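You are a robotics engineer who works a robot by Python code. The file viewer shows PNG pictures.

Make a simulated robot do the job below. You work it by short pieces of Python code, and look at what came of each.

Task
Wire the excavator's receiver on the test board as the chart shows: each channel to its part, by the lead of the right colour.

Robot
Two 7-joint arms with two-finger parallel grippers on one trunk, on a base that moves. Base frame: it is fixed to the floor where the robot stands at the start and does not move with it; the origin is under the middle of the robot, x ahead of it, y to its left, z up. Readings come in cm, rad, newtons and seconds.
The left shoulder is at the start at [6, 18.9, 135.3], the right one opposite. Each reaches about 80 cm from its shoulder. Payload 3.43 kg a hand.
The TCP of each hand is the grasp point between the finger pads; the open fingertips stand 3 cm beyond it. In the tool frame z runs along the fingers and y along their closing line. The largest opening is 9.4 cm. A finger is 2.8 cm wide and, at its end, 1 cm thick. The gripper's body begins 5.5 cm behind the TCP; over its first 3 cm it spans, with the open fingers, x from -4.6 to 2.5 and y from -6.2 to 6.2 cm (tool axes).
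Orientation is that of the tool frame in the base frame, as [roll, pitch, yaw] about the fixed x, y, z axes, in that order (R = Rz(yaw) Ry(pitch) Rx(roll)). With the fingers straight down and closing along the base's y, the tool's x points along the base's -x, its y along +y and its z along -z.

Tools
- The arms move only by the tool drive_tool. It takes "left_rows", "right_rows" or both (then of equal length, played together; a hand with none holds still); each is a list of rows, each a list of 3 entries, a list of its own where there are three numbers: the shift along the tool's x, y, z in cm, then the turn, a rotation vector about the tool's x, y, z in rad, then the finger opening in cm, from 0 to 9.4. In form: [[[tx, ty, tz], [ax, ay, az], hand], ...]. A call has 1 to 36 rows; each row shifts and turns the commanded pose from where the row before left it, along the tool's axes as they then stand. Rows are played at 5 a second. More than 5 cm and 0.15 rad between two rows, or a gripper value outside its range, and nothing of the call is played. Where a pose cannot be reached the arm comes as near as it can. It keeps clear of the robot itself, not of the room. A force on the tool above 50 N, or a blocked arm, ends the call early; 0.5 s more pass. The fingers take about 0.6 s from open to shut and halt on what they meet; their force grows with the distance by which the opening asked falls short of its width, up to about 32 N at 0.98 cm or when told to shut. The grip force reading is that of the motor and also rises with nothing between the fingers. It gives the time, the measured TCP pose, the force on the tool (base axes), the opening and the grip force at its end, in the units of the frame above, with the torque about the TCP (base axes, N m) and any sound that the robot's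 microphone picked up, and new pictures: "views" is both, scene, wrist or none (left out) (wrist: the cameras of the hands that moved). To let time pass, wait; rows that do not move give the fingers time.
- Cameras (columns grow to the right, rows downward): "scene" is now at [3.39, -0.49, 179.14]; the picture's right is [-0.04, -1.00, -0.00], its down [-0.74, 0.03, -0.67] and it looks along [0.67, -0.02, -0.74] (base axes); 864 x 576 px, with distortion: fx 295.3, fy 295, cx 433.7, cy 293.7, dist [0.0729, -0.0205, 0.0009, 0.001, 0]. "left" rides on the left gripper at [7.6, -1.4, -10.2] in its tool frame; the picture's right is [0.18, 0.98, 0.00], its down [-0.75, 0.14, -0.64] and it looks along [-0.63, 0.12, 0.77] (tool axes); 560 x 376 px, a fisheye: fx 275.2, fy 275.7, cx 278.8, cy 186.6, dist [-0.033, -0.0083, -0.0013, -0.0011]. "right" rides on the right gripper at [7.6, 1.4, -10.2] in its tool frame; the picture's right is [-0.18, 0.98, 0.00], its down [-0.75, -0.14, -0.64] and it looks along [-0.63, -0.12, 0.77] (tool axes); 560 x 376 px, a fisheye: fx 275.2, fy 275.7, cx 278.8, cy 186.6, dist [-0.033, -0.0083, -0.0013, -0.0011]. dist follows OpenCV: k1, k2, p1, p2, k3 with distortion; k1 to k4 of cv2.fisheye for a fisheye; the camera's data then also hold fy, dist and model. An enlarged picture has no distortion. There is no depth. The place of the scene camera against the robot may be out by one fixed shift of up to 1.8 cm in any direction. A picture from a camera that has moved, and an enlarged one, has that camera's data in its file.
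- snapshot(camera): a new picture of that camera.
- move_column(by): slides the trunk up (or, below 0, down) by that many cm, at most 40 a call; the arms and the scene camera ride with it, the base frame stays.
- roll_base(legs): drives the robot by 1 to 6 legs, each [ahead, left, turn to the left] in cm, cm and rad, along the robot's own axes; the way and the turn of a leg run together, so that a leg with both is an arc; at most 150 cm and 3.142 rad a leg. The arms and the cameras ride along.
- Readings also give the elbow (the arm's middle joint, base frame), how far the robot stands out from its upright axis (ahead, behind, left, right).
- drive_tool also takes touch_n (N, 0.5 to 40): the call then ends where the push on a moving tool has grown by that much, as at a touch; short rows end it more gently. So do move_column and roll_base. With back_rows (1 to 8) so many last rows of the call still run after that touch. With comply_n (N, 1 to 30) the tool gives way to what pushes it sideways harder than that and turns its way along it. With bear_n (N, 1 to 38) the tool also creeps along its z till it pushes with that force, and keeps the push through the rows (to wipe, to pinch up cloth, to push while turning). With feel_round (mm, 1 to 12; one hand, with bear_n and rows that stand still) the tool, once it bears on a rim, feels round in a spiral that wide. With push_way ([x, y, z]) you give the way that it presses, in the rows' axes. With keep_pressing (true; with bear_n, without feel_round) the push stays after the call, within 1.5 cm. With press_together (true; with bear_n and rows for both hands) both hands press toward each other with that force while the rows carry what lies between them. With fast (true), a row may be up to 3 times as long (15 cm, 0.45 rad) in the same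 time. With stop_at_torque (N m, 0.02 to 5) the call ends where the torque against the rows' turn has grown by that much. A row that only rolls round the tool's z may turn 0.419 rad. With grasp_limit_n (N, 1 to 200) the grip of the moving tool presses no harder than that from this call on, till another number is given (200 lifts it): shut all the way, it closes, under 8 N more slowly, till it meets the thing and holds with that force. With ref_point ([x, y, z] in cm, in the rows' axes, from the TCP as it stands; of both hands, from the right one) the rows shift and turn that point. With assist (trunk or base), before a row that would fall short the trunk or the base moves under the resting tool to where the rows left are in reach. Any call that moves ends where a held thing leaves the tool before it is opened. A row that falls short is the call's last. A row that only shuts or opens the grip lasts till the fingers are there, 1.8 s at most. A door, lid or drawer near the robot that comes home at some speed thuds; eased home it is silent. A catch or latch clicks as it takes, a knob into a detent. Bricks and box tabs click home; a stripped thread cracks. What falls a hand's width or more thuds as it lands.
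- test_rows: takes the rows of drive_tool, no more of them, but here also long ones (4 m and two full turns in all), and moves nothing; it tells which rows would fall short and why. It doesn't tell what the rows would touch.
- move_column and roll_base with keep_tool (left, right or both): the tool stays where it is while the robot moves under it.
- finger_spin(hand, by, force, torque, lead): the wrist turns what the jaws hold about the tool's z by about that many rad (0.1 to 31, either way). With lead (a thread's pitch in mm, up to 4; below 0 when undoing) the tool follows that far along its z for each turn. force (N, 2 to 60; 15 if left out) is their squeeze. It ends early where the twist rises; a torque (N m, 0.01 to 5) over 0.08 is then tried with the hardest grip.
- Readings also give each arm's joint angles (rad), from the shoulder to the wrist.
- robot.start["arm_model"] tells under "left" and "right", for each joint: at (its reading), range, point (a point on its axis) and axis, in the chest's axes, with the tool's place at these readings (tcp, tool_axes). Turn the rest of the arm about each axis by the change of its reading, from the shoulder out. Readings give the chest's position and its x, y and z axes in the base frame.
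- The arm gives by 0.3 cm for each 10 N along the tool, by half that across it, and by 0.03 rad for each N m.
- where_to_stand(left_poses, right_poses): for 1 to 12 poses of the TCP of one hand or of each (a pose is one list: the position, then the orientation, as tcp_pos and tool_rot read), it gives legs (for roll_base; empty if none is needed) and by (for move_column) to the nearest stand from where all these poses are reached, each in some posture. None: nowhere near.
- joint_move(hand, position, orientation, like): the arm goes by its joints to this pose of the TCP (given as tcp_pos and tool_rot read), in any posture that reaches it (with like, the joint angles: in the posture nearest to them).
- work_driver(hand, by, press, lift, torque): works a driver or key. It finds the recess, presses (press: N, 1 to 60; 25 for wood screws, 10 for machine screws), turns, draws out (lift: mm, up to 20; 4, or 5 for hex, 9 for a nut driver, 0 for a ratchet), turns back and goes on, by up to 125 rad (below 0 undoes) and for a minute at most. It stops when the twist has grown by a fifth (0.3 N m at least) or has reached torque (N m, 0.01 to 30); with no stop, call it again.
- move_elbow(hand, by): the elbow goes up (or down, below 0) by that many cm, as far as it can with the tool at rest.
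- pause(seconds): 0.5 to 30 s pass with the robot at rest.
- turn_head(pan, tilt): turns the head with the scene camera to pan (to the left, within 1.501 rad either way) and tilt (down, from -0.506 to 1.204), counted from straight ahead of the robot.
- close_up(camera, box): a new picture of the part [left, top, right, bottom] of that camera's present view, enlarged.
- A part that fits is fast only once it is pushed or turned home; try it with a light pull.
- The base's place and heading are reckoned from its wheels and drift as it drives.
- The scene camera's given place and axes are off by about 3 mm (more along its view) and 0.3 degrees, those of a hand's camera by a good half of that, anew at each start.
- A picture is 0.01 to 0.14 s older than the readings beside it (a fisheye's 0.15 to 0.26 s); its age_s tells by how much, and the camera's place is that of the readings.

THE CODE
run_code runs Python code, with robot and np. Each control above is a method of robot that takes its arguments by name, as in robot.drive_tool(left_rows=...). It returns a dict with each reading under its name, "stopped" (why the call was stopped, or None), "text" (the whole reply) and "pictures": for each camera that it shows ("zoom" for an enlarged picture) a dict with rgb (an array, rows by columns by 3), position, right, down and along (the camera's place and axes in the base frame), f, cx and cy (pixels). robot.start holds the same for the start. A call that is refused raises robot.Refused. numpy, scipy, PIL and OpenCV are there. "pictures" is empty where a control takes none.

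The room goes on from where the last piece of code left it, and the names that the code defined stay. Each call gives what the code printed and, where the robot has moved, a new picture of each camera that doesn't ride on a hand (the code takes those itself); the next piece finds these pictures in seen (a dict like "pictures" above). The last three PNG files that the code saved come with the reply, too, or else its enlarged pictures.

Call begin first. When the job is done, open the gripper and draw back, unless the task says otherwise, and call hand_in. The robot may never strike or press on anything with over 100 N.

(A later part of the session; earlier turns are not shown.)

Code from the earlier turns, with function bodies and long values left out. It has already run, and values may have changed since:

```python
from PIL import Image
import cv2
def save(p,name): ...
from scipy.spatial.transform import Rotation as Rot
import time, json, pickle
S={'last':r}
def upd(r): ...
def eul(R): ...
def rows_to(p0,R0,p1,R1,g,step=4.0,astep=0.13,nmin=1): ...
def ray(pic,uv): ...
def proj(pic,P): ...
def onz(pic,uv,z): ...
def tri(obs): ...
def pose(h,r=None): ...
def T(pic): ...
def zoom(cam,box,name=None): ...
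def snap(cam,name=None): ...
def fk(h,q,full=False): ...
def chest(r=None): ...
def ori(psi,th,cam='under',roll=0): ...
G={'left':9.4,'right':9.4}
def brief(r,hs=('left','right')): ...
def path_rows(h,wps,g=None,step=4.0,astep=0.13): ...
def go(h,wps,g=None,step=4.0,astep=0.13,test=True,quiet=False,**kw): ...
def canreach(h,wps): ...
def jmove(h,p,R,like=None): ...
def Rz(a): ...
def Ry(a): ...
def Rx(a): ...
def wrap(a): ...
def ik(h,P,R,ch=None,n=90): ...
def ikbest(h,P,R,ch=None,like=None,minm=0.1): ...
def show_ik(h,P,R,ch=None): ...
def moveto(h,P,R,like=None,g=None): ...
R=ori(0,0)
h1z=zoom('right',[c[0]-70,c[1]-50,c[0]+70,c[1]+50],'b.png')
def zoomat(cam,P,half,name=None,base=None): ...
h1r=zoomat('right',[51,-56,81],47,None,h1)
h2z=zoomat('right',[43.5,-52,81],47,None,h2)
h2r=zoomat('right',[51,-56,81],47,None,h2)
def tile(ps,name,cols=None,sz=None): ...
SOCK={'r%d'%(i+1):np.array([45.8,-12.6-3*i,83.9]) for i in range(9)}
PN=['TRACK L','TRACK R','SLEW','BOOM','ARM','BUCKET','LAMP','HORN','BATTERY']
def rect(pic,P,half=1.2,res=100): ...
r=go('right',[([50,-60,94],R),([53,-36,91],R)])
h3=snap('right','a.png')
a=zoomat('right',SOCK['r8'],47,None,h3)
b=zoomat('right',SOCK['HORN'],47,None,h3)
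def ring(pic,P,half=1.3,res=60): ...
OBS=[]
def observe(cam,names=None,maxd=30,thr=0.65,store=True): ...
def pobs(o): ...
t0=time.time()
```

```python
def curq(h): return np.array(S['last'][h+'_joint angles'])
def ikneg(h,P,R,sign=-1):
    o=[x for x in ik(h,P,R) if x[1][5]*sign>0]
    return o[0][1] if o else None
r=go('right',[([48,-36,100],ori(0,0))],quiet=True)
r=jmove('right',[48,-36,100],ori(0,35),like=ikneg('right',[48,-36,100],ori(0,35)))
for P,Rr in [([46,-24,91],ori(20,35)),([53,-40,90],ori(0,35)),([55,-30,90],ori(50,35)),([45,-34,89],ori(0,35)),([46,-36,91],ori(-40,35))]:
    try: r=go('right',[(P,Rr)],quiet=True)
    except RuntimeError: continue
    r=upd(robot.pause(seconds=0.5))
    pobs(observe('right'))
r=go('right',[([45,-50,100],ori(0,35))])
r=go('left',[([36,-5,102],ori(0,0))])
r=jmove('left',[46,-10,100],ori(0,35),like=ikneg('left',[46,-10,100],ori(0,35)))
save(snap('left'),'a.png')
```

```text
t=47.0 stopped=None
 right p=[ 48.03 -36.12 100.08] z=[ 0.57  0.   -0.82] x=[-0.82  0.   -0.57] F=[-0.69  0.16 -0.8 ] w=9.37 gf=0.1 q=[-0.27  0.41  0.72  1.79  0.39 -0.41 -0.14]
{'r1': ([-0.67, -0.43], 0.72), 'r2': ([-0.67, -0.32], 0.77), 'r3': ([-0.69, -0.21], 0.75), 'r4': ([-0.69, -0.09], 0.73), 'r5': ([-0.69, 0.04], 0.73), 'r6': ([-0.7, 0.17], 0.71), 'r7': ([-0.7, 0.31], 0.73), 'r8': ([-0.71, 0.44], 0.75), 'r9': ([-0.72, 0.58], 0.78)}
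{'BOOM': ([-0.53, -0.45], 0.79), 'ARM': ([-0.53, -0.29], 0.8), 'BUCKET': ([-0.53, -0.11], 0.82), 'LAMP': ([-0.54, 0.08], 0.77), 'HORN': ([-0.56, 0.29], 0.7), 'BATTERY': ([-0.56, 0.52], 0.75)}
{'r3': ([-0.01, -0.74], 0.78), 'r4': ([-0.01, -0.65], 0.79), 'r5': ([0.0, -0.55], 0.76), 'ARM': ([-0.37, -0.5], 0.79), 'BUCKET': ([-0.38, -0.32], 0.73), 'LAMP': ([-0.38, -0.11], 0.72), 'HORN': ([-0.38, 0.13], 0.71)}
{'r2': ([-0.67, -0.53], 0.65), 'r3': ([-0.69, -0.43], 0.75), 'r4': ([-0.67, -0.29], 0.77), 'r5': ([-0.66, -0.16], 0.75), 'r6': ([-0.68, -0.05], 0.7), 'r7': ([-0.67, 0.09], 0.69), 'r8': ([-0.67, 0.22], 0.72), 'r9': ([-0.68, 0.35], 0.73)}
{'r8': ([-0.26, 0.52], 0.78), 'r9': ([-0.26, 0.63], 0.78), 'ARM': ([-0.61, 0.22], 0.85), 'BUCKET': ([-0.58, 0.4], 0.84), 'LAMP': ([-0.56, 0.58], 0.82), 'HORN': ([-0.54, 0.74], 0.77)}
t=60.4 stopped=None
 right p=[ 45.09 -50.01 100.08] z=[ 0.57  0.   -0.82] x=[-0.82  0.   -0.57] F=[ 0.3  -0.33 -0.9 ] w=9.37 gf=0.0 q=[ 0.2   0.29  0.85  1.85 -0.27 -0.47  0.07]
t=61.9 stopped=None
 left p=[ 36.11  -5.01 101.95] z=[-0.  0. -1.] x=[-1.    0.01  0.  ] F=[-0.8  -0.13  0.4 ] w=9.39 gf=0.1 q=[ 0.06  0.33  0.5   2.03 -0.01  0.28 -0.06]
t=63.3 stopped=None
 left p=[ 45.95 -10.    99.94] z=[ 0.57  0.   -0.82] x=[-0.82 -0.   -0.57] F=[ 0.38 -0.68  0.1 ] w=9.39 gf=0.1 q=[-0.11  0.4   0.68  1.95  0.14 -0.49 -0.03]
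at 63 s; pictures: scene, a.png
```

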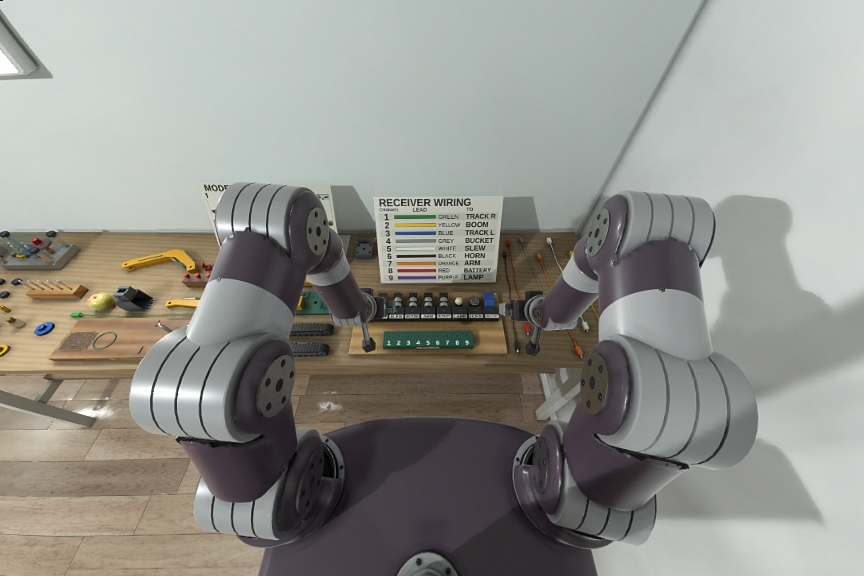

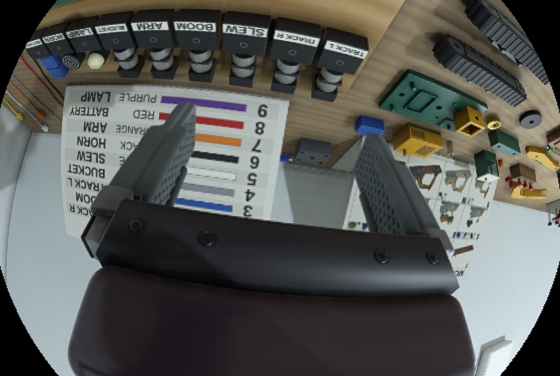

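```python
for P,Rr in [([46,-18,91],ori(0,35)),([54,-10,91],ori(0,35)),([54,-26,91],ori(-40,35)),([48,-24,91],ori(-70,35)),([50,-16,92],ori(35,30)),([47,-18,94],ori(-20,20))]:
    try: r=go('left',[(P,Rr)],quiet=True)
    except RuntimeError: continue
    r=upd(robot.pause(seconds=0.5))
    pobs(observe('left'))
r=go('left',[([42,2,100],ori(0,35))])
pobs(observe('scene'))
from scipy.optimize import least_squares
def board(b):
    R=Rz(b[3]);o=np.array(b[:3]);D={}
    for i in range(9):
        D['r%d'%(i+1)]=o+R@[0,12-3*i,0]
        D[PN[i]]=o+R@[b[4],20.8-5.2*i+b[5],b[6]]
    return D
views=sorted({(o['cam'],o['t']) for o in OBS if o['cam']!='scene'})
def resid(x,pv=False):
    D=board(x[:7]);res=[]
    for o in OBS:
        if o['cam']=='scene': continue
        c=x[7:13] if o['cam']=='left' else x[13:19]
        p,R=o['pose'];oo=o['o']+R@c[:3];d=R@Rot.from_rotvec(c[3:]).as_matrix()@R.T@o['d']
        k=views.index((o['cam'],o['t']));e=x[19+6*k:25+6*k]
        Re=Rot.from_rotvec(e[3:]).as_matrix();oo=p+e[:3]+Re@(oo-p);d=Re@d
        w=D[o['n']]-oo;res+=list(np.cross(w,d)/0.012)
    res+=list(x[7:10]/0.17)+list(x[10:13]/0.003)+list(x[13:16]/0.17)+list(x[16:19]/0.003)
    E=x[19:].reshape(-1,6);res+=list((E[:,:3]/0.06).ravel())+list((E[:,3:]/0.002).ravel())
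    return np.array(res)
x0=np.r_[45.6,-24.5,84.1,0,9.4,0,0,np.zeros(12+6*len(views))]
sol=least_squares(resid,x0,loss='soft_l1')
np.set_printoptions(precision=4)
print(sol.x[:7]);print(sol.x[7:13],sol.x[13:19]);print(sol.x[19:].reshape(-1,6));print(np.sqrt(np.mean(sol.fun**2)))
np.set_printoptions(precision=2)
save(snap('left'),'a.png')
```

```text
{'r7': ([-0.74, 0.61], 0.7)}
{}
{}
{'r4': ([-0.14, 0.55], 0.69), 'r5': ([-0.11, 0.68], 0.7), 'SLEW': ([-0.65, 0.27], 0.73), 'BOOM': ([-0.61, 0.52], 0.72), 'ARM': ([-0.56, 0.74], 0.69)}
{'r1': ([-0.36, -0.54], 0.72), 'r2': ([-0.34, -0.42], 0.68), 'TRACK R': ([-0.74, -0.57], 0.78), 'SLEW': ([-0.72, -0.39], 0.78), 'BOOM': ([-0.71, -0.2], 0.75), 'ARM': ([-0.67, 0.02], 0.73)}
{'r1': ([-0.59, -0.19], 0.79), 'r2': ([-0.56, -0.08], 0.78), 'r3': ([-0.54, 0.03], 0.79), 'r4': ([-0.52, 0.13], 0.78), 'r5': ([-0.49, 0.24], 0.8), 'r6': ([-0.47, 0.35], 0.78), 'r7': ([-0.44, 0.46], 0.8), 'r8': ([-0.42, 0.57], 0.8), 'r9': ([-0.4, 0.68], 0.81)}
t=78.6 stopped=None
 left p=[42.    2.12 99.91] z=[ 0.57  0.   -0.82] x=[-0.82  0.   -0.57] F=[0.54 0.01 0.2 ] w=9.39 gf=0.1 q=[ 0.35  0.2   0.91  1.91 -0.43 -0.49  0.09]
{'r1': ([-0.07, 0.71], 0.95), 'r2': ([-0.06, 0.69], 0.96), 'r3': ([-0.06, 0.68], 0.94), 'r4': ([-0.05, 0.66], 0.95), 'r5': ([-0.05, 0.65], 0.95), 'r6': ([-0.05, 0.64], 0.96), 'r7': ([-0.04, 0.62], 0.96), 'r8': ([-0.03, 0.61], 0.95), 'r9': ([-0.03, 0.59], 0.96), 'TRACK L': ([-0.08, 0.74], 0.93), 'TRACK R': ([-0.07, 0.72], 0.93), 'SLEW': ([-0.06, 0.71], 0.93), 'BOOM': ([-0.05, 0.68], 0.91), 'ARM': ([-0.04, 0.66], 0.94), 'BUCKET': ([-0.03, 0.65], 0.92), 'LAMP': ([-0.02, 0.62], 0.94), 'HORN': ([-0.01, 0.6], 0.92), 'BATTERY': ([0.0, 0.57], 0.93)}
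[ 45.8336 -24.5424  83.4471   0.0067   9.3945  -0.0003   0.0092]
[-0.2361  0.0691 -0.0457  0.0009  0.0016  0.0007] [-0.1613 -0.1467  0.1007 -0.0008  0.0021 -0.0046]
[[ 0.0348  0.0023  0.0308 -0.0004 -0.0002  0.0004]
 [-0.1136  0.0201 -0.0493  0.0006 -0.0006 -0.0004]
 [ 0.0345  0.0114 -0.0235 -0.0012  0.0004  0.    ]
 [ 0.0162  0.1404  0.0739 -0.0001 -0.0001 -0.0006]
 [-0.0122  0.0263 -0.0207  0.0003  0.0002  0.0001]
 [ 0.1015 -0.0304  0.0216  0.0005  0.0001 -0.0011]
 [ 0.0115 -0.1014 -0.0915 -0.0007 -0.0012  0.0008]
 [-0.0231 -0.0024  0.0089  0.0007  0.0006  0.001 ]
 [ 0.0203 -0.0149  0.0371 -0.0003 -0.0002  0.0016]
 [-0.0703  0.0016  0.0221 -0.0011  0.0003 -0.0001]
 [-0.1279  0.0284  0.0072 -0.0009  0.0007 -0.0001]
 [ 0.0102 -0.0138 -0.0155  0.0002 -0.     -0.0001]
 [ 0.0197 -0.0348 -0.0187  0.0008 -0.0002 -0.0007]]
0.3754046397047323
at 79 s; pictures: scene, a.png
```

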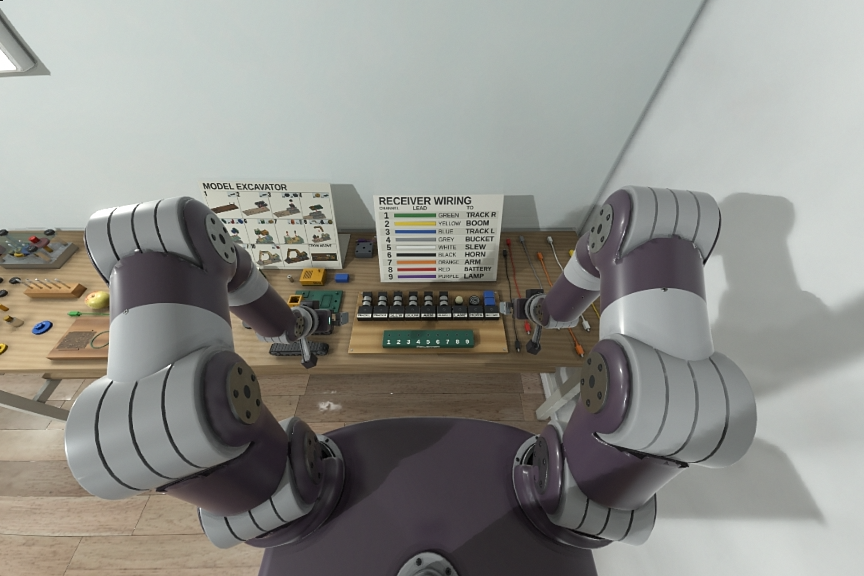

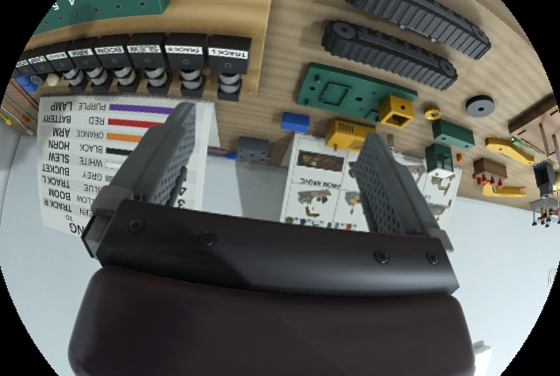

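```python
B=sol.x[:7].copy();B[5]=B[6]=0;B[4]=9.4;SOCK=board(B)
CAL={'left':sol.x[7:13].copy(),'right':sol.x[13:19].copy()}
SCSH=np.array([0.2,-0.6,-0.8])
def corr(p,cam):
    q=T(p)
    if q.get('C'): return q
    q=dict(q);q['C']=True;q['cam']=cam
    if cam=='scene':
        q['position']=q['position']+chest()[1]@SCSH
    else:
        pp,R=pose(cam);c=CAL[cam];M=R@Rot.from_rotvec(c[3:]).as_matrix()@R.T
        q['position']=q['position']+R@c[:3]
        for k in ('right','down','along'): q[k]=M@q[k]
        q['pose']=(pp,R)
    return q
def zoom(cam,box,name=None):
    p=corr(robot.close_up(camera=cam,box=[int(b) for b in box])['pictures']['zoom'],cam)
    if name: save(p,name)
    return p
def snap(cam,name=None):
    r=robot.snapshot(camera=cam)
    p=corr(r['pictures'][cam],cam)
    if name: save(p,name)
    return p
OBS0=OBS;OBS=[]
def topmap(pic,u0,u1,v0,v1,z,res=20,name=None,grid=5,marks=()):
    us=np.arange(u1,u0,-1/res);vs=np.arange(v1,v0,-1/res)
    U,V=np.meshgrid(us,vs,indexing='ij');X=np.stack([U,V,np.full_like(U,z)],-1).reshape(-1,3)
    uv=proj(pic,X).reshape(len(us),len(vs),2).astype(np.float32)
    bad=((X-pic['position'])@pic['along']<=0).reshape(U.shape);uv[bad]=-10
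    im=cv2.remap(pic['rgb'],uv[...,0],uv[...,1],cv2.INTER_CUBIC)
    if grid:
        for u in np.arange(np.ceil(u0/grid)*grid,u1,grid):
            y=int(round((u1-u)*res));cv2.line(im,(0,y),(8,y),(255,255,0),1);cv2.putText(im,'%g'%u,(10,y+4),0,0.4,(255,255,0),1)
            for v in np.arange(np.ceil(v0/grid)*grid,v1,grid): cv2.drawMarker(im,(int(round((v1-v)*res)),y),(0,255,255),cv2.MARKER_CROSS,5,1)
        for v in np.arange(np.ceil(v0/grid)*grid,v1,grid):
            x=int(round((v1-v)*res));cv2.line(im,(x,0),(x,8),(255,255,0),1);cv2.putText(im,'%g'%v,(x-12,20),0,0.4,(255,255,0),1)
    for m in marks: cv2.circle(im,(int(round((v1-m[1])*res)),int(round((u1-m[0])*res))),4,(255,0,255),1)
    if name: Image.fromarray(im).save(name)
    return im
ZT=80.45
show_ik('right',[68,-56,83.5],ori(0,0));show_ik('right',[68,-56,83.5],ori(0,15));show_ik('right',[66,-56,83.5],ori(0,30))
r=go('right',[([30,-68,104],ori(-40,35))])
zz=zoom('scene',[490,220,660,380],'a.png')
topmap(zz,36,97,-88,-45,ZT+0.3,14,'b.png');
```

```text
none
   none
   0.62 [ 0.23  1.5   0.17  0.78  0.57  0.21 -0.76]
   0.29 [ 0.23  1.5   0.17  0.78 -2.57 -0.21  2.38]
t=80.5 stopped=None
 right p=[ 29.92 -67.63 103.95] z=[ 0.44 -0.37 -0.82] x=[-0.63  0.53 -0.58] F=[ 0.4  -0.36  0.2 ] w=9.37 gf=0.1 q=[ 0.81  0.05  0.8   2.18 -0.14 -0.51  0.03]
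at 80 s; pictures: scene, a.png, b.png
```

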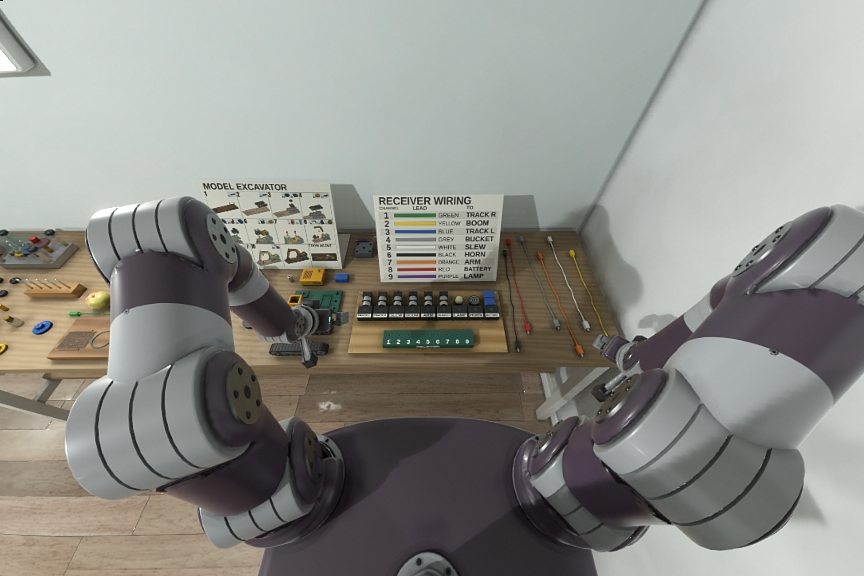

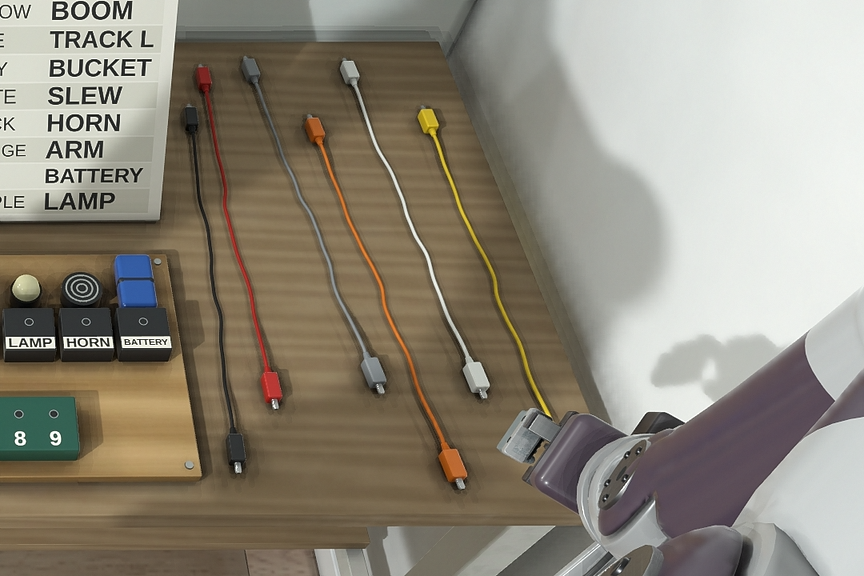

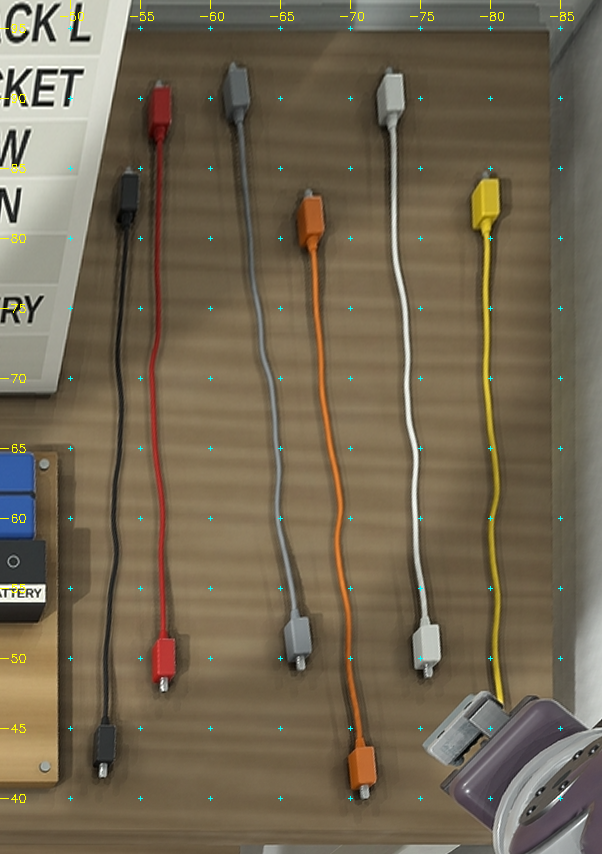

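```python
s=snap('scene')
zz=zoom('scene',[500,350,620,440],'a.png')
print(onz(s,[(537,419),(556,400)],0))
c,C=chest();print(c)
def best(h,P,R,ch,sign=None):
    o=[x for x in ik(h,P,R,ch) if sign is None or x[1][5]*sign>0]
    return round(float(o[0][0]),2) if o else None
for bu,bv in ((10,-35),(12,-32),(8,-35)):
  for z in (112,122,132):
    ch=(np.array([bu,bv,z]),C)
    print((bu,bv,z),'pick',[best('right',[u,v,83.5],ori(0,8),ch) for u,v in ((63,-53),(69,-56),(70,-64),(61,-69),(70,-74),(62,-80))],
      'ins',[[best('left',SOCK[n]+[0,0,3.5],ori(ps,35),ch,-1) for ps in (0,-45)] for n in ('r1','r9','TRACK L','BATTERY')])
```

```text
[[ 40.69 -80.06   0.  ]
 [ 50.37 -92.28   0.  ]]
[  0.08 -25.56 123.69]
(10, -35, 112) pick [0.58, 0.36, 0.32, 0.57, 0.13, 0.34] ins [[0.43, 0.58], [0.63, 0.6], [0.72, 0.9], [0.98, 0.93]]
(10, -35, 122) pick [0.67, 0.45, 0.36, 0.66, 0.18, 0.43] ins [[0.64, 0.8], [0.86, 0.78], [0.88, 1.0], [1.01, 1.06]]
(10, -35, 132) pick [0.68, 0.41, None, 0.66, None, 0.34] ins [[0.88, 0.92], [0.99, 0.97], [1.02, 1.04], [0.91, 1.01]]
(12, -32, 112) pick [0.63, 0.45, 0.36, 0.57, 0.17, 0.33] ins [[0.4, 0.52], [0.69, 0.61], [0.64, 0.82], [0.97, 0.92]]
(12, -32, 122) pick [0.76, 0.54, 0.4, 0.66, 0.22, 0.42] ins [[0.6, 0.71], [0.85, 0.78], [0.82, 0.97], [1.05, 1.03]]
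(12, -32, 132) pick [0.76, 0.49, 0.31, 0.69, None, 0.33] ins [[0.82, 0.89], [0.98, 0.96], [0.96, 1.05], [0.93, 0.98]]
(8, -35, 112) pick [0.54, 0.31, 0.18, 0.48, 0.05, 0.3] ins [[0.47, 0.62], [0.69, 0.65], [0.77, 0.95], [0.99, 0.95]]
(8, -35, 122) pick [0.63, 0.36, 0.23, 0.57, None, 0.34] ins [[0.72, 0.81], [0.88, 0.8], [0.96, 1.05], [0.97, 0.98]]
(8, -35, 132) pick [0.63, None, None, 0.57, None, None] ins [[0.85, 1.0], [1.02, 1.0], [0.98, 0.98], [0.88, 0.97]]
at 80 s; pictures: a.png
```

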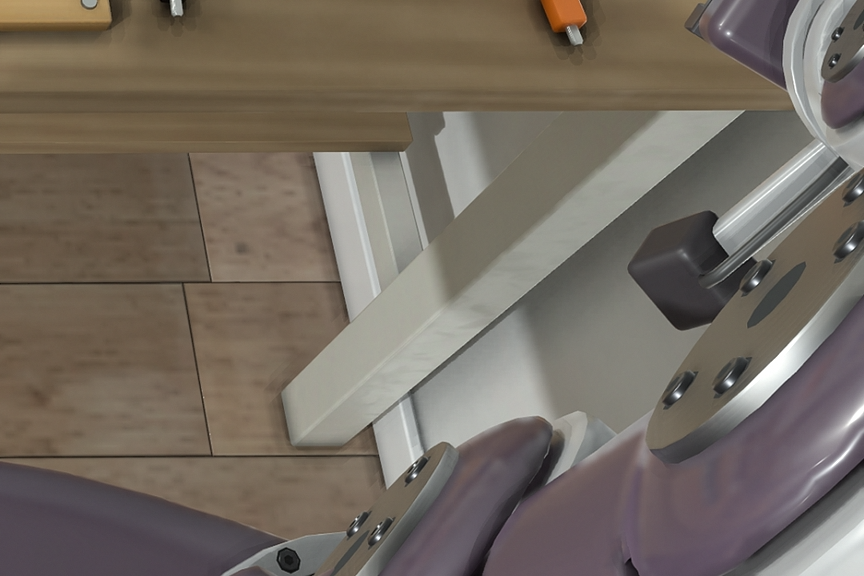

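```python
def fitboard(o,B0,bias=np.zeros(2)):
    ns=list(o)
    def f(x):
        b=B0.copy();b[[0,1,3]]=x;D=board(b)
        return np.concatenate([(o[n][0]-D[n])[:2]-bias for n in ns])
    s=least_squares(f,B0[[0,1,3]],loss='soft_l1',f_scale=0.05);b=B0.copy();b[[0,1,3]]=s.x
    return b,float(np.sqrt(np.mean(s.fun**2)))
o=observe('scene',store=False);b,e=fitboard(o,B);print(len(o),np.round(b-B,4).tolist(),e)
r=go('right',[([36,-55,104],ori(0,35))],quiet=True)
r=upd(robot.roll_base(legs=[[10,-9.5,0]]));brief(r);print(chest())
o=observe('scene',store=False);b2,e=fitboard(o,B);print(len(o),np.round(b2-B,4).tolist(),e)
snap('scene','a.png');
```

```text
18 [-0.0743, 0.0148, 0.0, -0.005, 0.0, 0.0, 0.0] 0.011998295132017276
t=83.9 stopped=None
 left p=[52.31 -7.42 99.9 ] z=[ 0.57  0.   -0.82] x=[-0.82  0.   -0.57] F=[-0.46 -1.22 -0.1 ] w=9.39 gf=0.0 q=[ 0.35  0.2   0.91  1.91 -0.42 -0.49  0.09]
 right p=[ 46.4  -64.73 104.13] z=[ 0.57 -0.   -0.82] x=[-0.82 -0.   -0.57] F=[ 0.84  0.53 -0.5 ] w=9.37 gf=0.0 q=[ 0.53  0.08  0.74  2.23 -0.59 -0.54  0.08]
(array([ 10.42, -35.33, 123.5 ]), array([[ 1.,  0.,  0.],
       [-0.,  1., -0.],
       [-0.,  0.,  1.]]))
18 [-0.0469, 0.022, 0.0, -0.0063, 0.0, 0.0, 0.0] 0.009601973100087532
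at 84 s; pictures: scene, a.png
```

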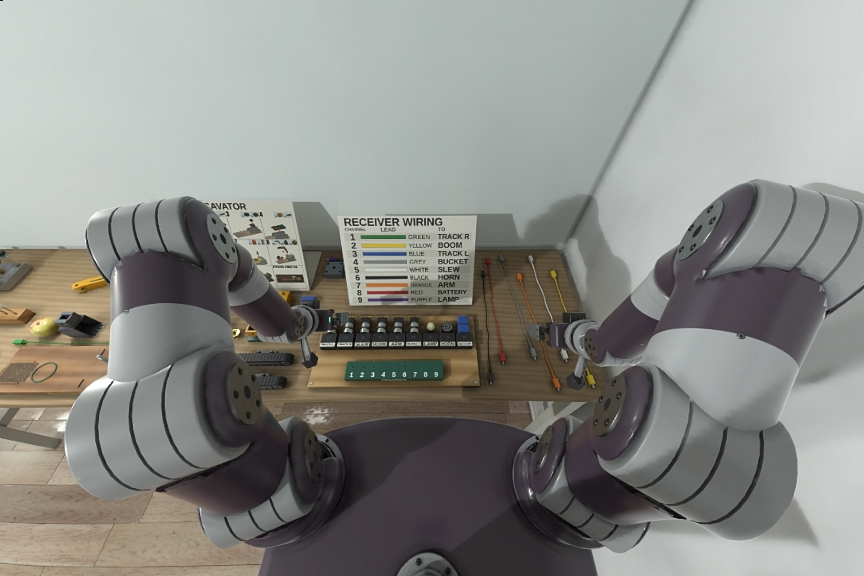

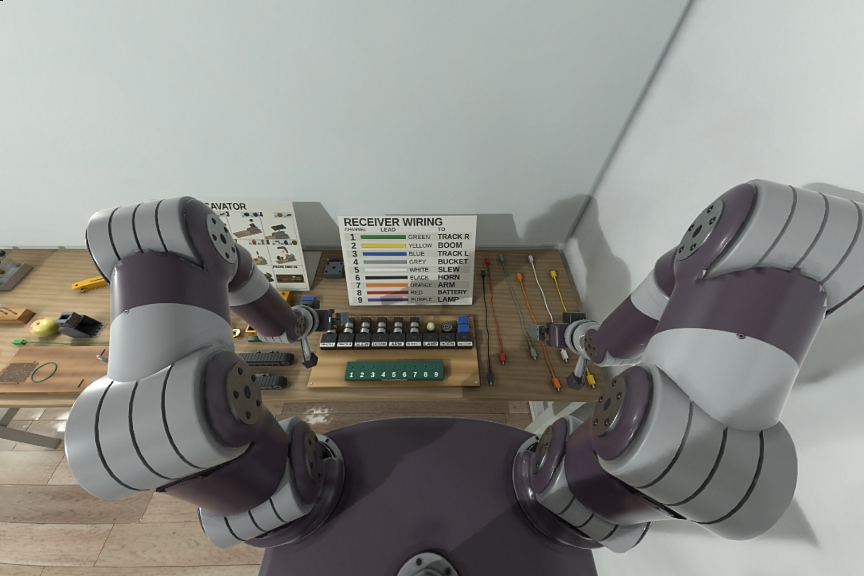

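```python
SCB=b-B
B=b2-SCB;SOCK=board(B)
r=go('right',[([52,-54.3,100],ori(0,35))],quiet=True)
r=go('right',[([62,-54.3,95],ori(0,5))],g=1.8)
r=go('right',[([69,-56.2,88],ori(0,3))])
h=snap('right','a.png')
z=zoomat('right',[69,-56,ZT],94,None,h)
topmap(z,62,76,-62,-50,ZT+0.15,40,'b.png',grid=2);
```

```text
t=87.0 stopped=None
 right p=[ 61.97 -54.18  95.23] z=[ 0.1   0.01 -1.  ] x=[-1.   0.  -0.1] F=[0.  0.  0.4] w=1.76 gf=0.1 q=[ 0.01  0.87  0.32  1.48  0.03  0.38 -0.04]
t=88.0 stopped=None
 right p=[ 68.97 -56.31  87.78] z=[ 0.04 -0.   -1.  ] x=[-1.   -0.   -0.04] F=[-0.95  0.04 -1.4 ] w=1.76 gf=0.0 q=[ 0.04  1.32  0.14  0.98 -0.    0.66 -0.04]
at 88 s; pictures: scene, a.png, b.png
```

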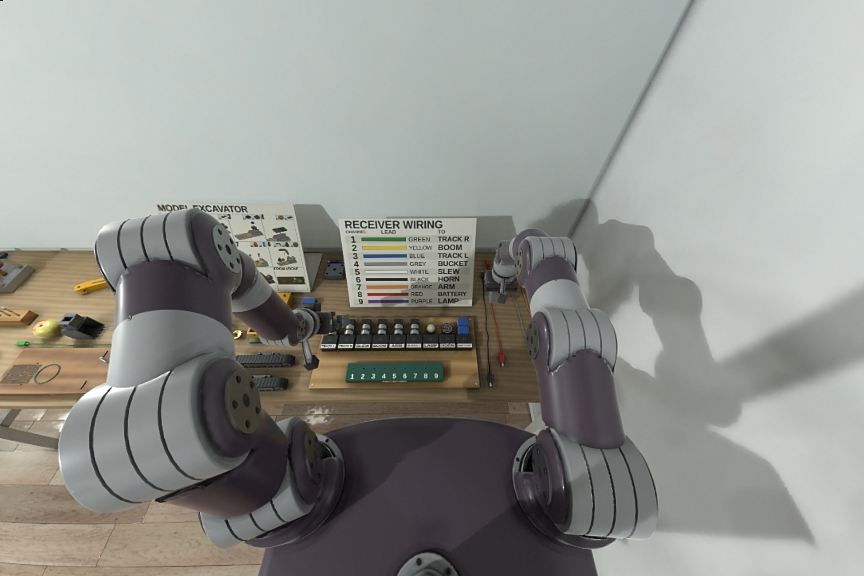

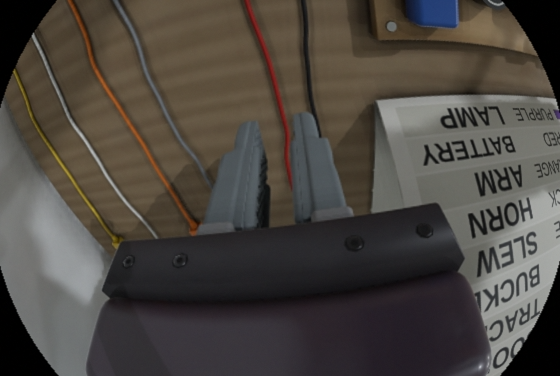

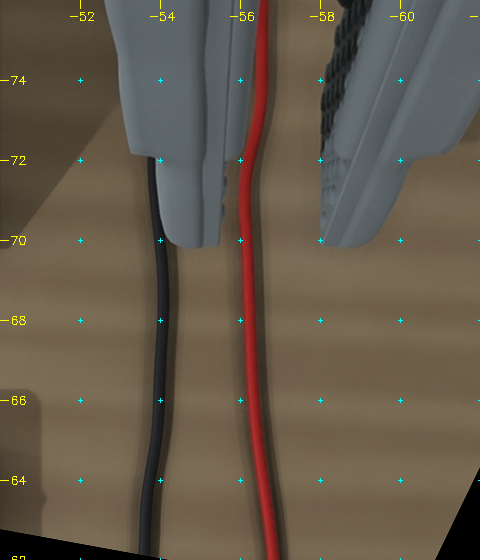

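```python
def shift(h,d,g=None,n=None,step=1.0,quiet=False,**kw):
    p,R=pose(h);d=np.array(d,float);n=n or max(1,int(np.ceil(np.linalg.norm(d)/step)))
    if g is not None: G[h]=g
    rows=[[(R.T@d/n).tolist(),[0,0,0],G[h]]]*n
    r=upd(robot.drive_tool(**{h+'_rows':rows},**kw))
    if not quiet or r['stopped']: brief(r,(h,))
    return r
def grip(h,g,n=1,quiet=False,**kw):
    G[h]=g
    r=upd(robot.drive_tool(**{h+'_rows':[[[0,0,0],[0,0,0],g]]*n},**kw))
    if not quiet or r['stopped']: brief(r,(h,))
    return r
r=go('right',[([69.4,-56.35,84.6],ori(0,0))],g=1.5,step=1.5)
r=shift('right',[0,0,-1.8],step=0.15,touch_n=3)
print(r['text'])
h=snap('right');z=zoomat('right',[69,-56,ZT],60,'a.png',h)
```

```text
t=89.0 stopped=None
 right p=[ 69.41 -56.37  84.78] z=[ 0.01  0.   -1.  ] x=[-1.    0.   -0.01] F=[ 0.66 -0.79 -0.5 ] w=1.47 gf=0.0 q=[ 0.04  1.47  0.08  0.82  0.    0.76 -0.05]
t=91.6 stopped=None
 right p=[ 69.54 -56.46  83.03] z=[ 0.01  0.   -1.  ] x=[-1.    0.   -0.01] F=[-0.1   0.57  0.1 ] w=1.47 gf=0.0 q=[ 0.05  1.54  0.06  0.76  0.    0.76 -0.05]
t: 91.6
left_tcp_pos: [51.4, 11.74, 99.88]
left_tool_rot: [3.139, 0.606, -2.777]
left_force: [0.5, -0.2, 0.0]
left_torque: [0.0, 0.01, 0.02]
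left_gripper_width: 9.39
left_gripper_force: 0.1
left_joint angles: [0.351, 0.129, 1.028, 1.826, -0.45, -0.461, 0.117]
left_elbow: [34.4, 2.6, 142.73]
right_tcp_pos: [85.06, -28.09, 83.03]
right_tool_rot: [3.139, 0.008, -2.779]
right_force: [-0.3, 0.5, 0.1]
right_torque: [0.0, -0.02, 0.02]
right_gripper_width: 1.47
right_gripper_force: 0.0
right_joint angles: [0.047, 1.541, 0.063, 0.761, 0.003, 0.764, -0.051]
right_elbow: [64.22, -35.08, 120.79]
right joints allow a turn about the tool's z of: [2.967, -2.967]
trunk travel left (down, up): [-81.2, 17.8]
robot x, y, heading: [21.78, -29.21, 0.36]
stands out: [63.9, 25.4, 34.0, 26.1]
chest position: [22.18, -29.21, 123.99]
chest axes: [[0.9351, 0.3545, -0.002], [-0.3545, 0.9351, -0.0002], [0.0018, 0.001, 1.0]]
head pan, tilt: [0.0, 0.949]
at 92 s; pictures: scene, a.png
```

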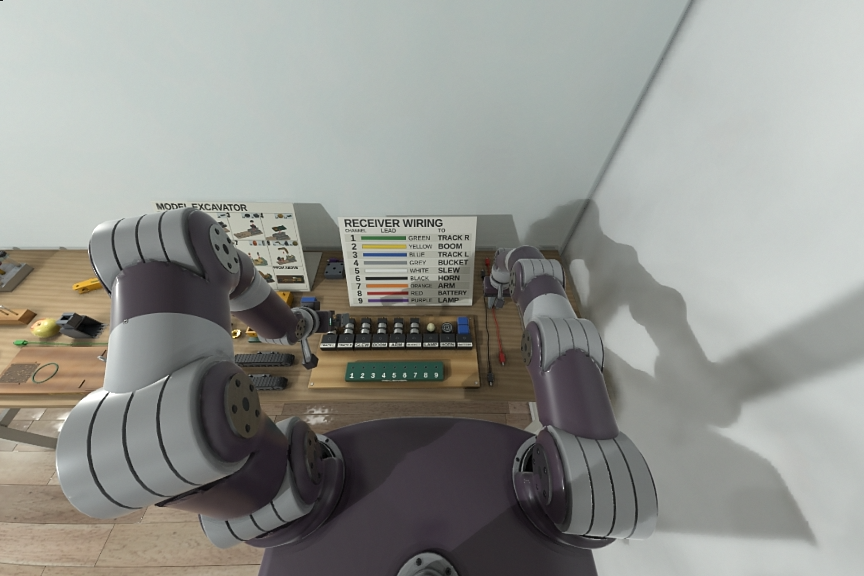

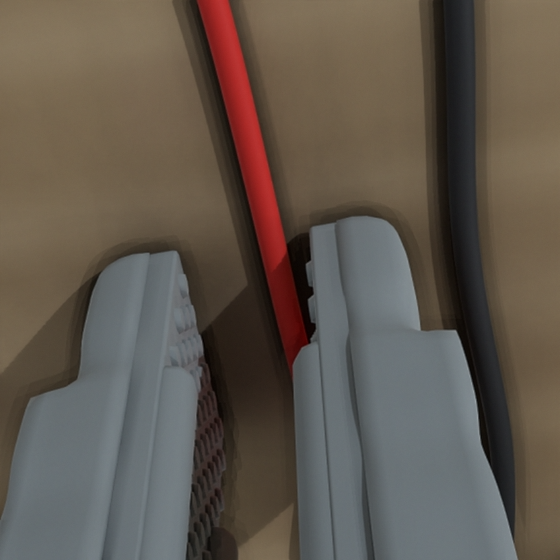

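```python
r=shift('right',[0,0.1,-0.8],step=0.1,touch_n=3)
print(r['text'][:900])
h=snap('right');z=zoomat('right',[69,-56,ZT],60,'a.png',h)
```

```text
t=92.8 stopped=stopped in row 4 (right hand): the force on the tool changed by as much as was asked; the commanded pose now lies on the row's line, as far along as the tool got
 right p=[ 69.54 -56.43  83.02] z=[ 0.01  0.   -1.  ] x=[-1.    0.   -0.01] F=[ 0.12 -0.26  0.6 ] w=1.47 gf=0.1 q=[ 0.04  1.54  0.06  0.76  0.    0.77 -0.05]
 !! stopped in row 4 (right hand): the force on the tool changed by as much as was asked; the commanded pose now lies on the row's line, as far along as the tool got
t: 92.8
left_tcp_pos: [51.4, 11.74, 99.88]
left_tool_rot: [3.139, 0.606, -2.777]
left_force: [-0.9, 0.7, -0.7]
left_torque: [0.01, 0.02, 0.01]
left_gripper_width: 9.39
left_gripper_force: 0.0
left_joint angles: [0.349, 0.129, 1.028, 1.826, -0.45, -0.461, 0.117]
left_elbow: [34.4, 2.6, 142.73]
right_tcp_pos: [85.05, -28.06, 83.02]
right_tool_rot: [3.139, 0.008, -2.779]
right_force: [0.2, -0.2, 0.6]
right_torque: [0.0, 0.02, 0.0]
right_gripper_width: 1.47
right_gripper_force: 0.1
right_joint angles: [0.045, 1.543, 0.063, 0.761, 0.003, 0.766, -0.049]
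right_elbow: [64.54, -34.68, 120.6]
right joints allow a turn about the tool's z of: [2.967, -2.967]
trunk travel left (down, up): [-81.3, 17.7]
robot x, y, heading: [21.78, -29.21, 0.36]
stands out: [63.9, 25.4, 34.0, 26.1]
chest position: [22.18, -29.22, 123.99]
chest axes: [[0.935, 0.3545, -0.002], [-0.3545, 0.935, -0.0002], [0.0018, 0.0009,
at 93 s; pictures: scene, a.png
```

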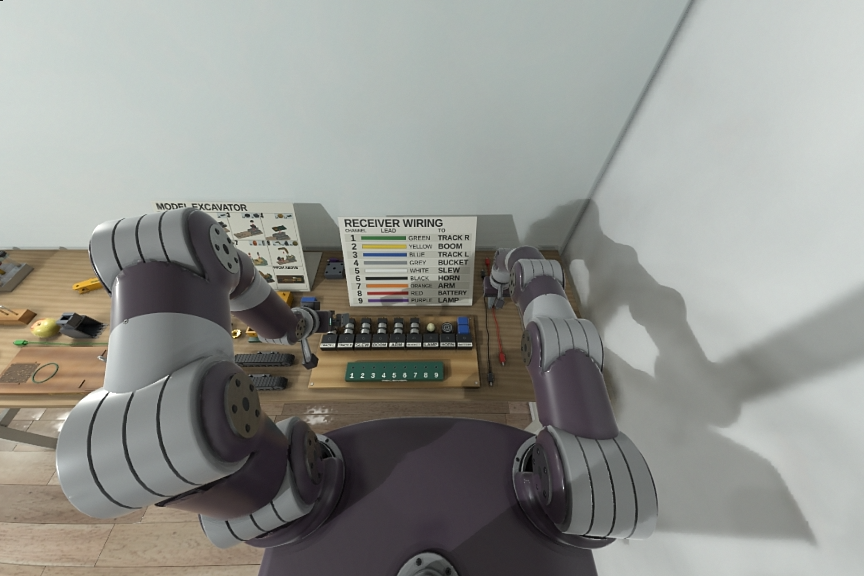

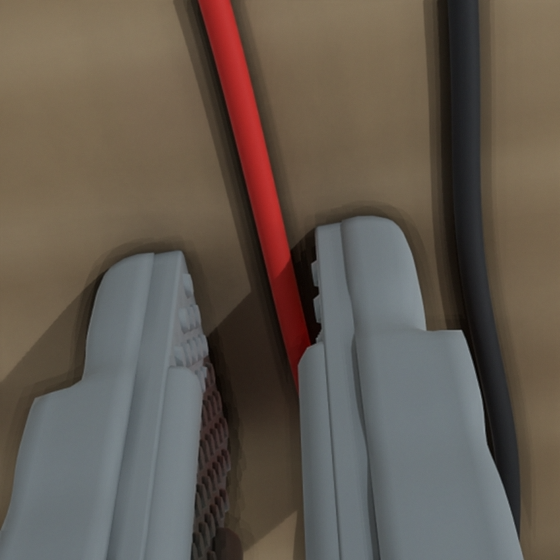

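```python
ZT=80.05
r=shift('right',[0,0,0.03],quiet=True)
r=grip('right',0,n=2)
r=shift('right',[0,-0.5,8],step=1.5)
h=snap('right','a.png')
zz=zoom('scene',[440,240,600,400],'b.png')
```

```text
t=93.9 stopped=None
 right p=[ 69.52 -56.42  83.02] z=[ 0.01  0.   -1.  ] x=[-1.    0.   -0.01] F=[0.48 0.14 0.8 ] w=0.18 gf=31.8 q=[ 0.04  1.54  0.06  0.76  0.    0.77 -0.05]
t=95.5 stopped=None
 right p=[ 69.48 -56.71  90.99] z=[ 0.01  0.   -1.  ] x=[-1.    0.   -0.01] F=[0.54 0.01 0.5 ] w=0.18 gf=32.5 q=[ 0.05  1.27  0.12  0.97  0.    0.78 -0.06]
at 96 s; pictures: scene, a.png, b.png
```

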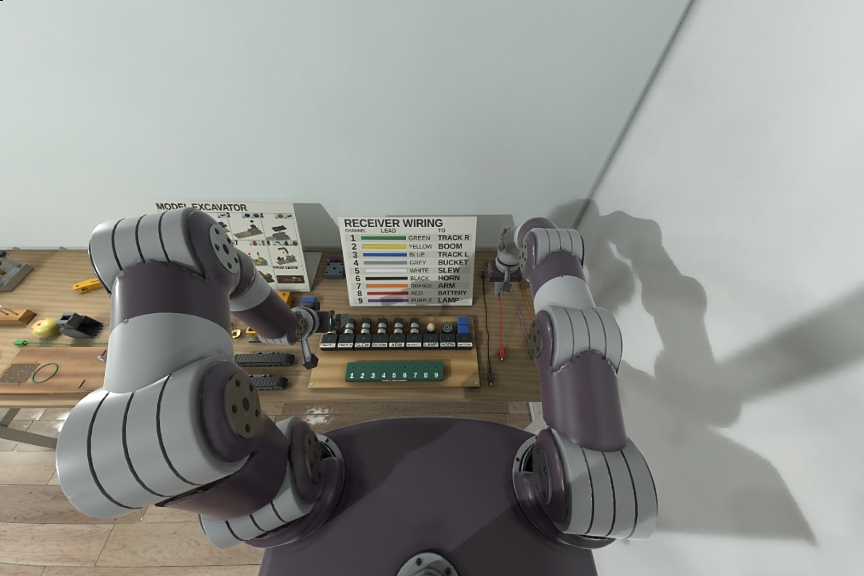

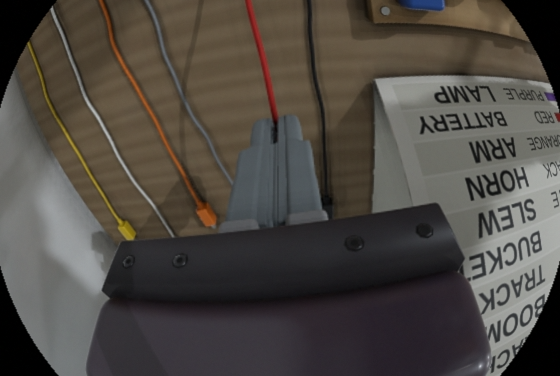

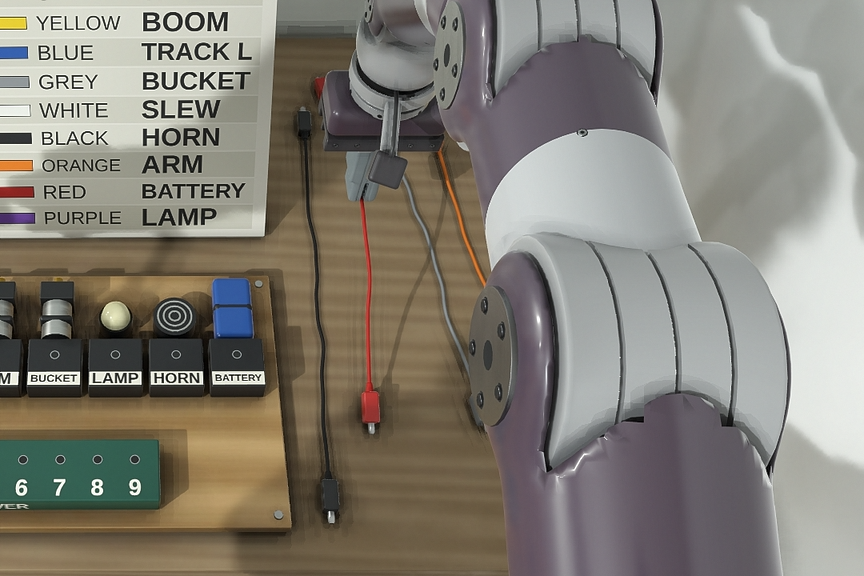

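```python
r=go('right',[([67,-57,103],None),([58,-57,110],ori(0,5))],step=1.5)
r=go('left',[([48,-18,100],ori(-70,35))])
r=upd(robot.pause(seconds=2))
h=snap('left','a.png')
zz=zoom('scene',[440,240,600,400],'b.png')
```

```text
t=99.8 stopped=None
 right p=[ 57.96 -57.17 110.13] z=[ 0.09 -0.   -1.  ] x=[-1.   -0.   -0.09] F=[-0.07 -0.19 -0.5 ] w=0.17 gf=32.0 q=[ 0.08  0.43  0.27  1.72  0.01  0.64 -0.09]
t=102.5 stopped=None
 left p=[ 47.97 -17.92 100.12] z=[ 0.19 -0.54 -0.82] x=[-0.28  0.77 -0.57] F=[-0.14  0.48 -0.2 ] w=9.39 gf=0.1 q=[ 0.33  0.42  0.64  1.95 -1.74 -0.62  0.23]
at 105 s; pictures: scene, a.png, b.png
```

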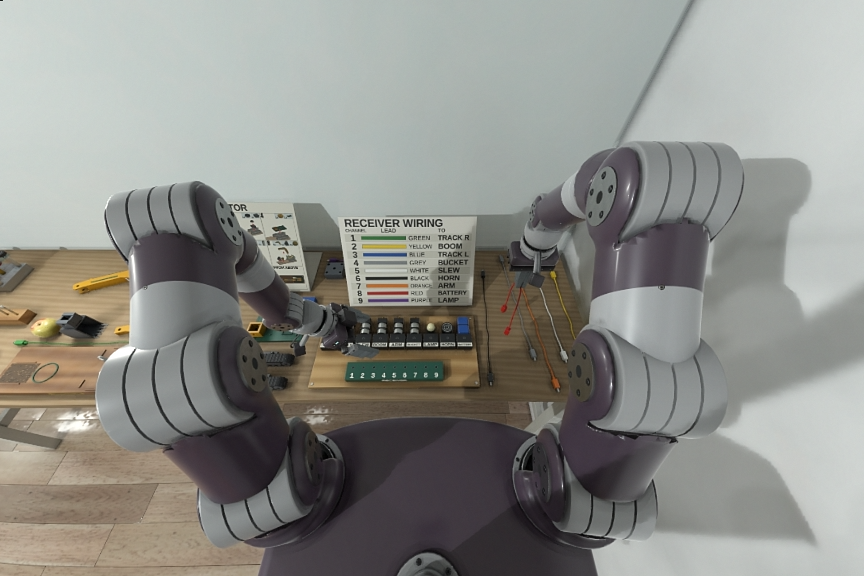

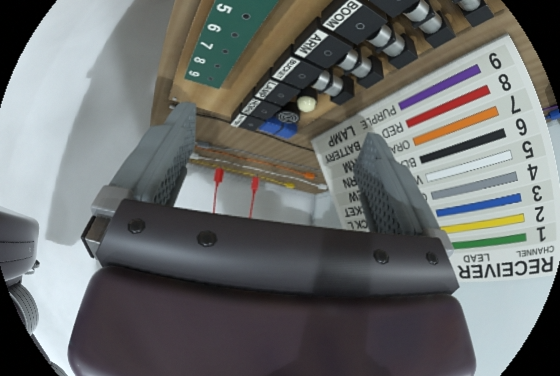

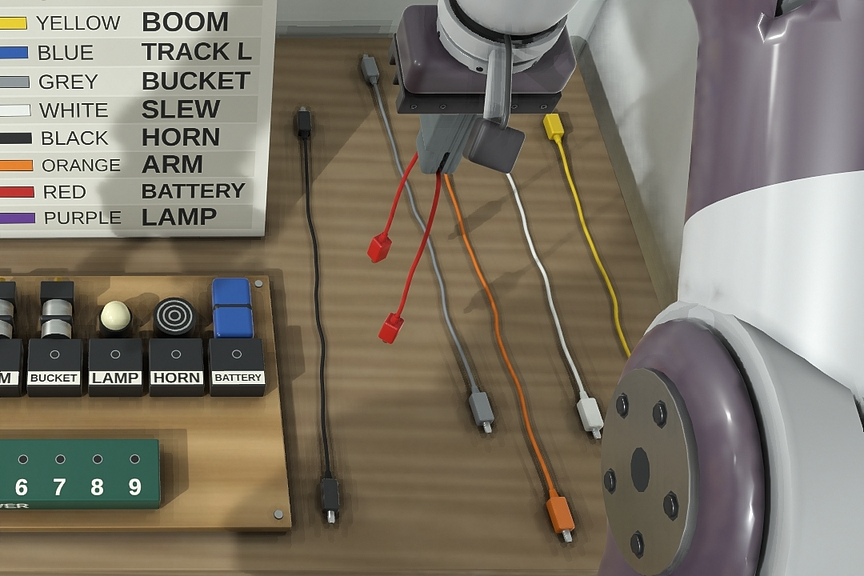

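```python
r=upd(robot.move_column(by=8));brief(r)
r=go('left',[([42,-20,100],ori(-40,35))])
r=go('right',[([52,-34,120],ori(0,0))],step=2)
r=upd(robot.pause(seconds=3))
hl=snap('left');hr=snap('right')
tile([hl,hr],'a.png')
Pn=np.array([49,-34,99.])
a=zoomat('left',Pn,70,None,hl);b=zoomat('right',Pn+[3,0,0],47,None,hr)
tile([a,b],'b.png')
```

```text
t=106.0 stopped=None
 left p=[ 47.84 -18.08 108.07] z=[ 0.2  -0.54 -0.82] x=[-0.28  0.77 -0.58] F=[-0.23 -0.88  1.1 ] w=9.39 gf=0.0 q=[ 0.33  0.41  0.67  1.93 -1.75 -0.62  0.23]
 right p=[ 57.91 -57.26 117.96] z=[ 0.09 -0.   -1.  ] x=[-1.   -0.   -0.09] F=[-0.33  0.55  0.2 ] w=0.17 gf=32.4 q=[ 0.08  0.44  0.25  1.73  0.01  0.64 -0.09]
t=107.5 stopped=None
 left p=[ 41.96 -20.07  99.86] z=[ 0.44 -0.37 -0.82] x=[-0.63  0.53 -0.57] F=[-0.09  0.89  0.3 ] w=9.39 gf=0.1 q=[ 0.22  0.28  1.29  1.81 -0.71 -0.78 -0.28]
t=110.5 stopped=None
 right p=[ 51.91 -33.82 120.01] z=[ 0.01 -0.   -1.  ] x=[-1. -0. -0.] F=[-0.06  0.13 -0.3 ] w=0.17 gf=32.1 q=[-0.52  0.43  0.23  1.69 -0.01  0.79  0.52]
at 114 s; pictures: scene, a.png, b.png
```

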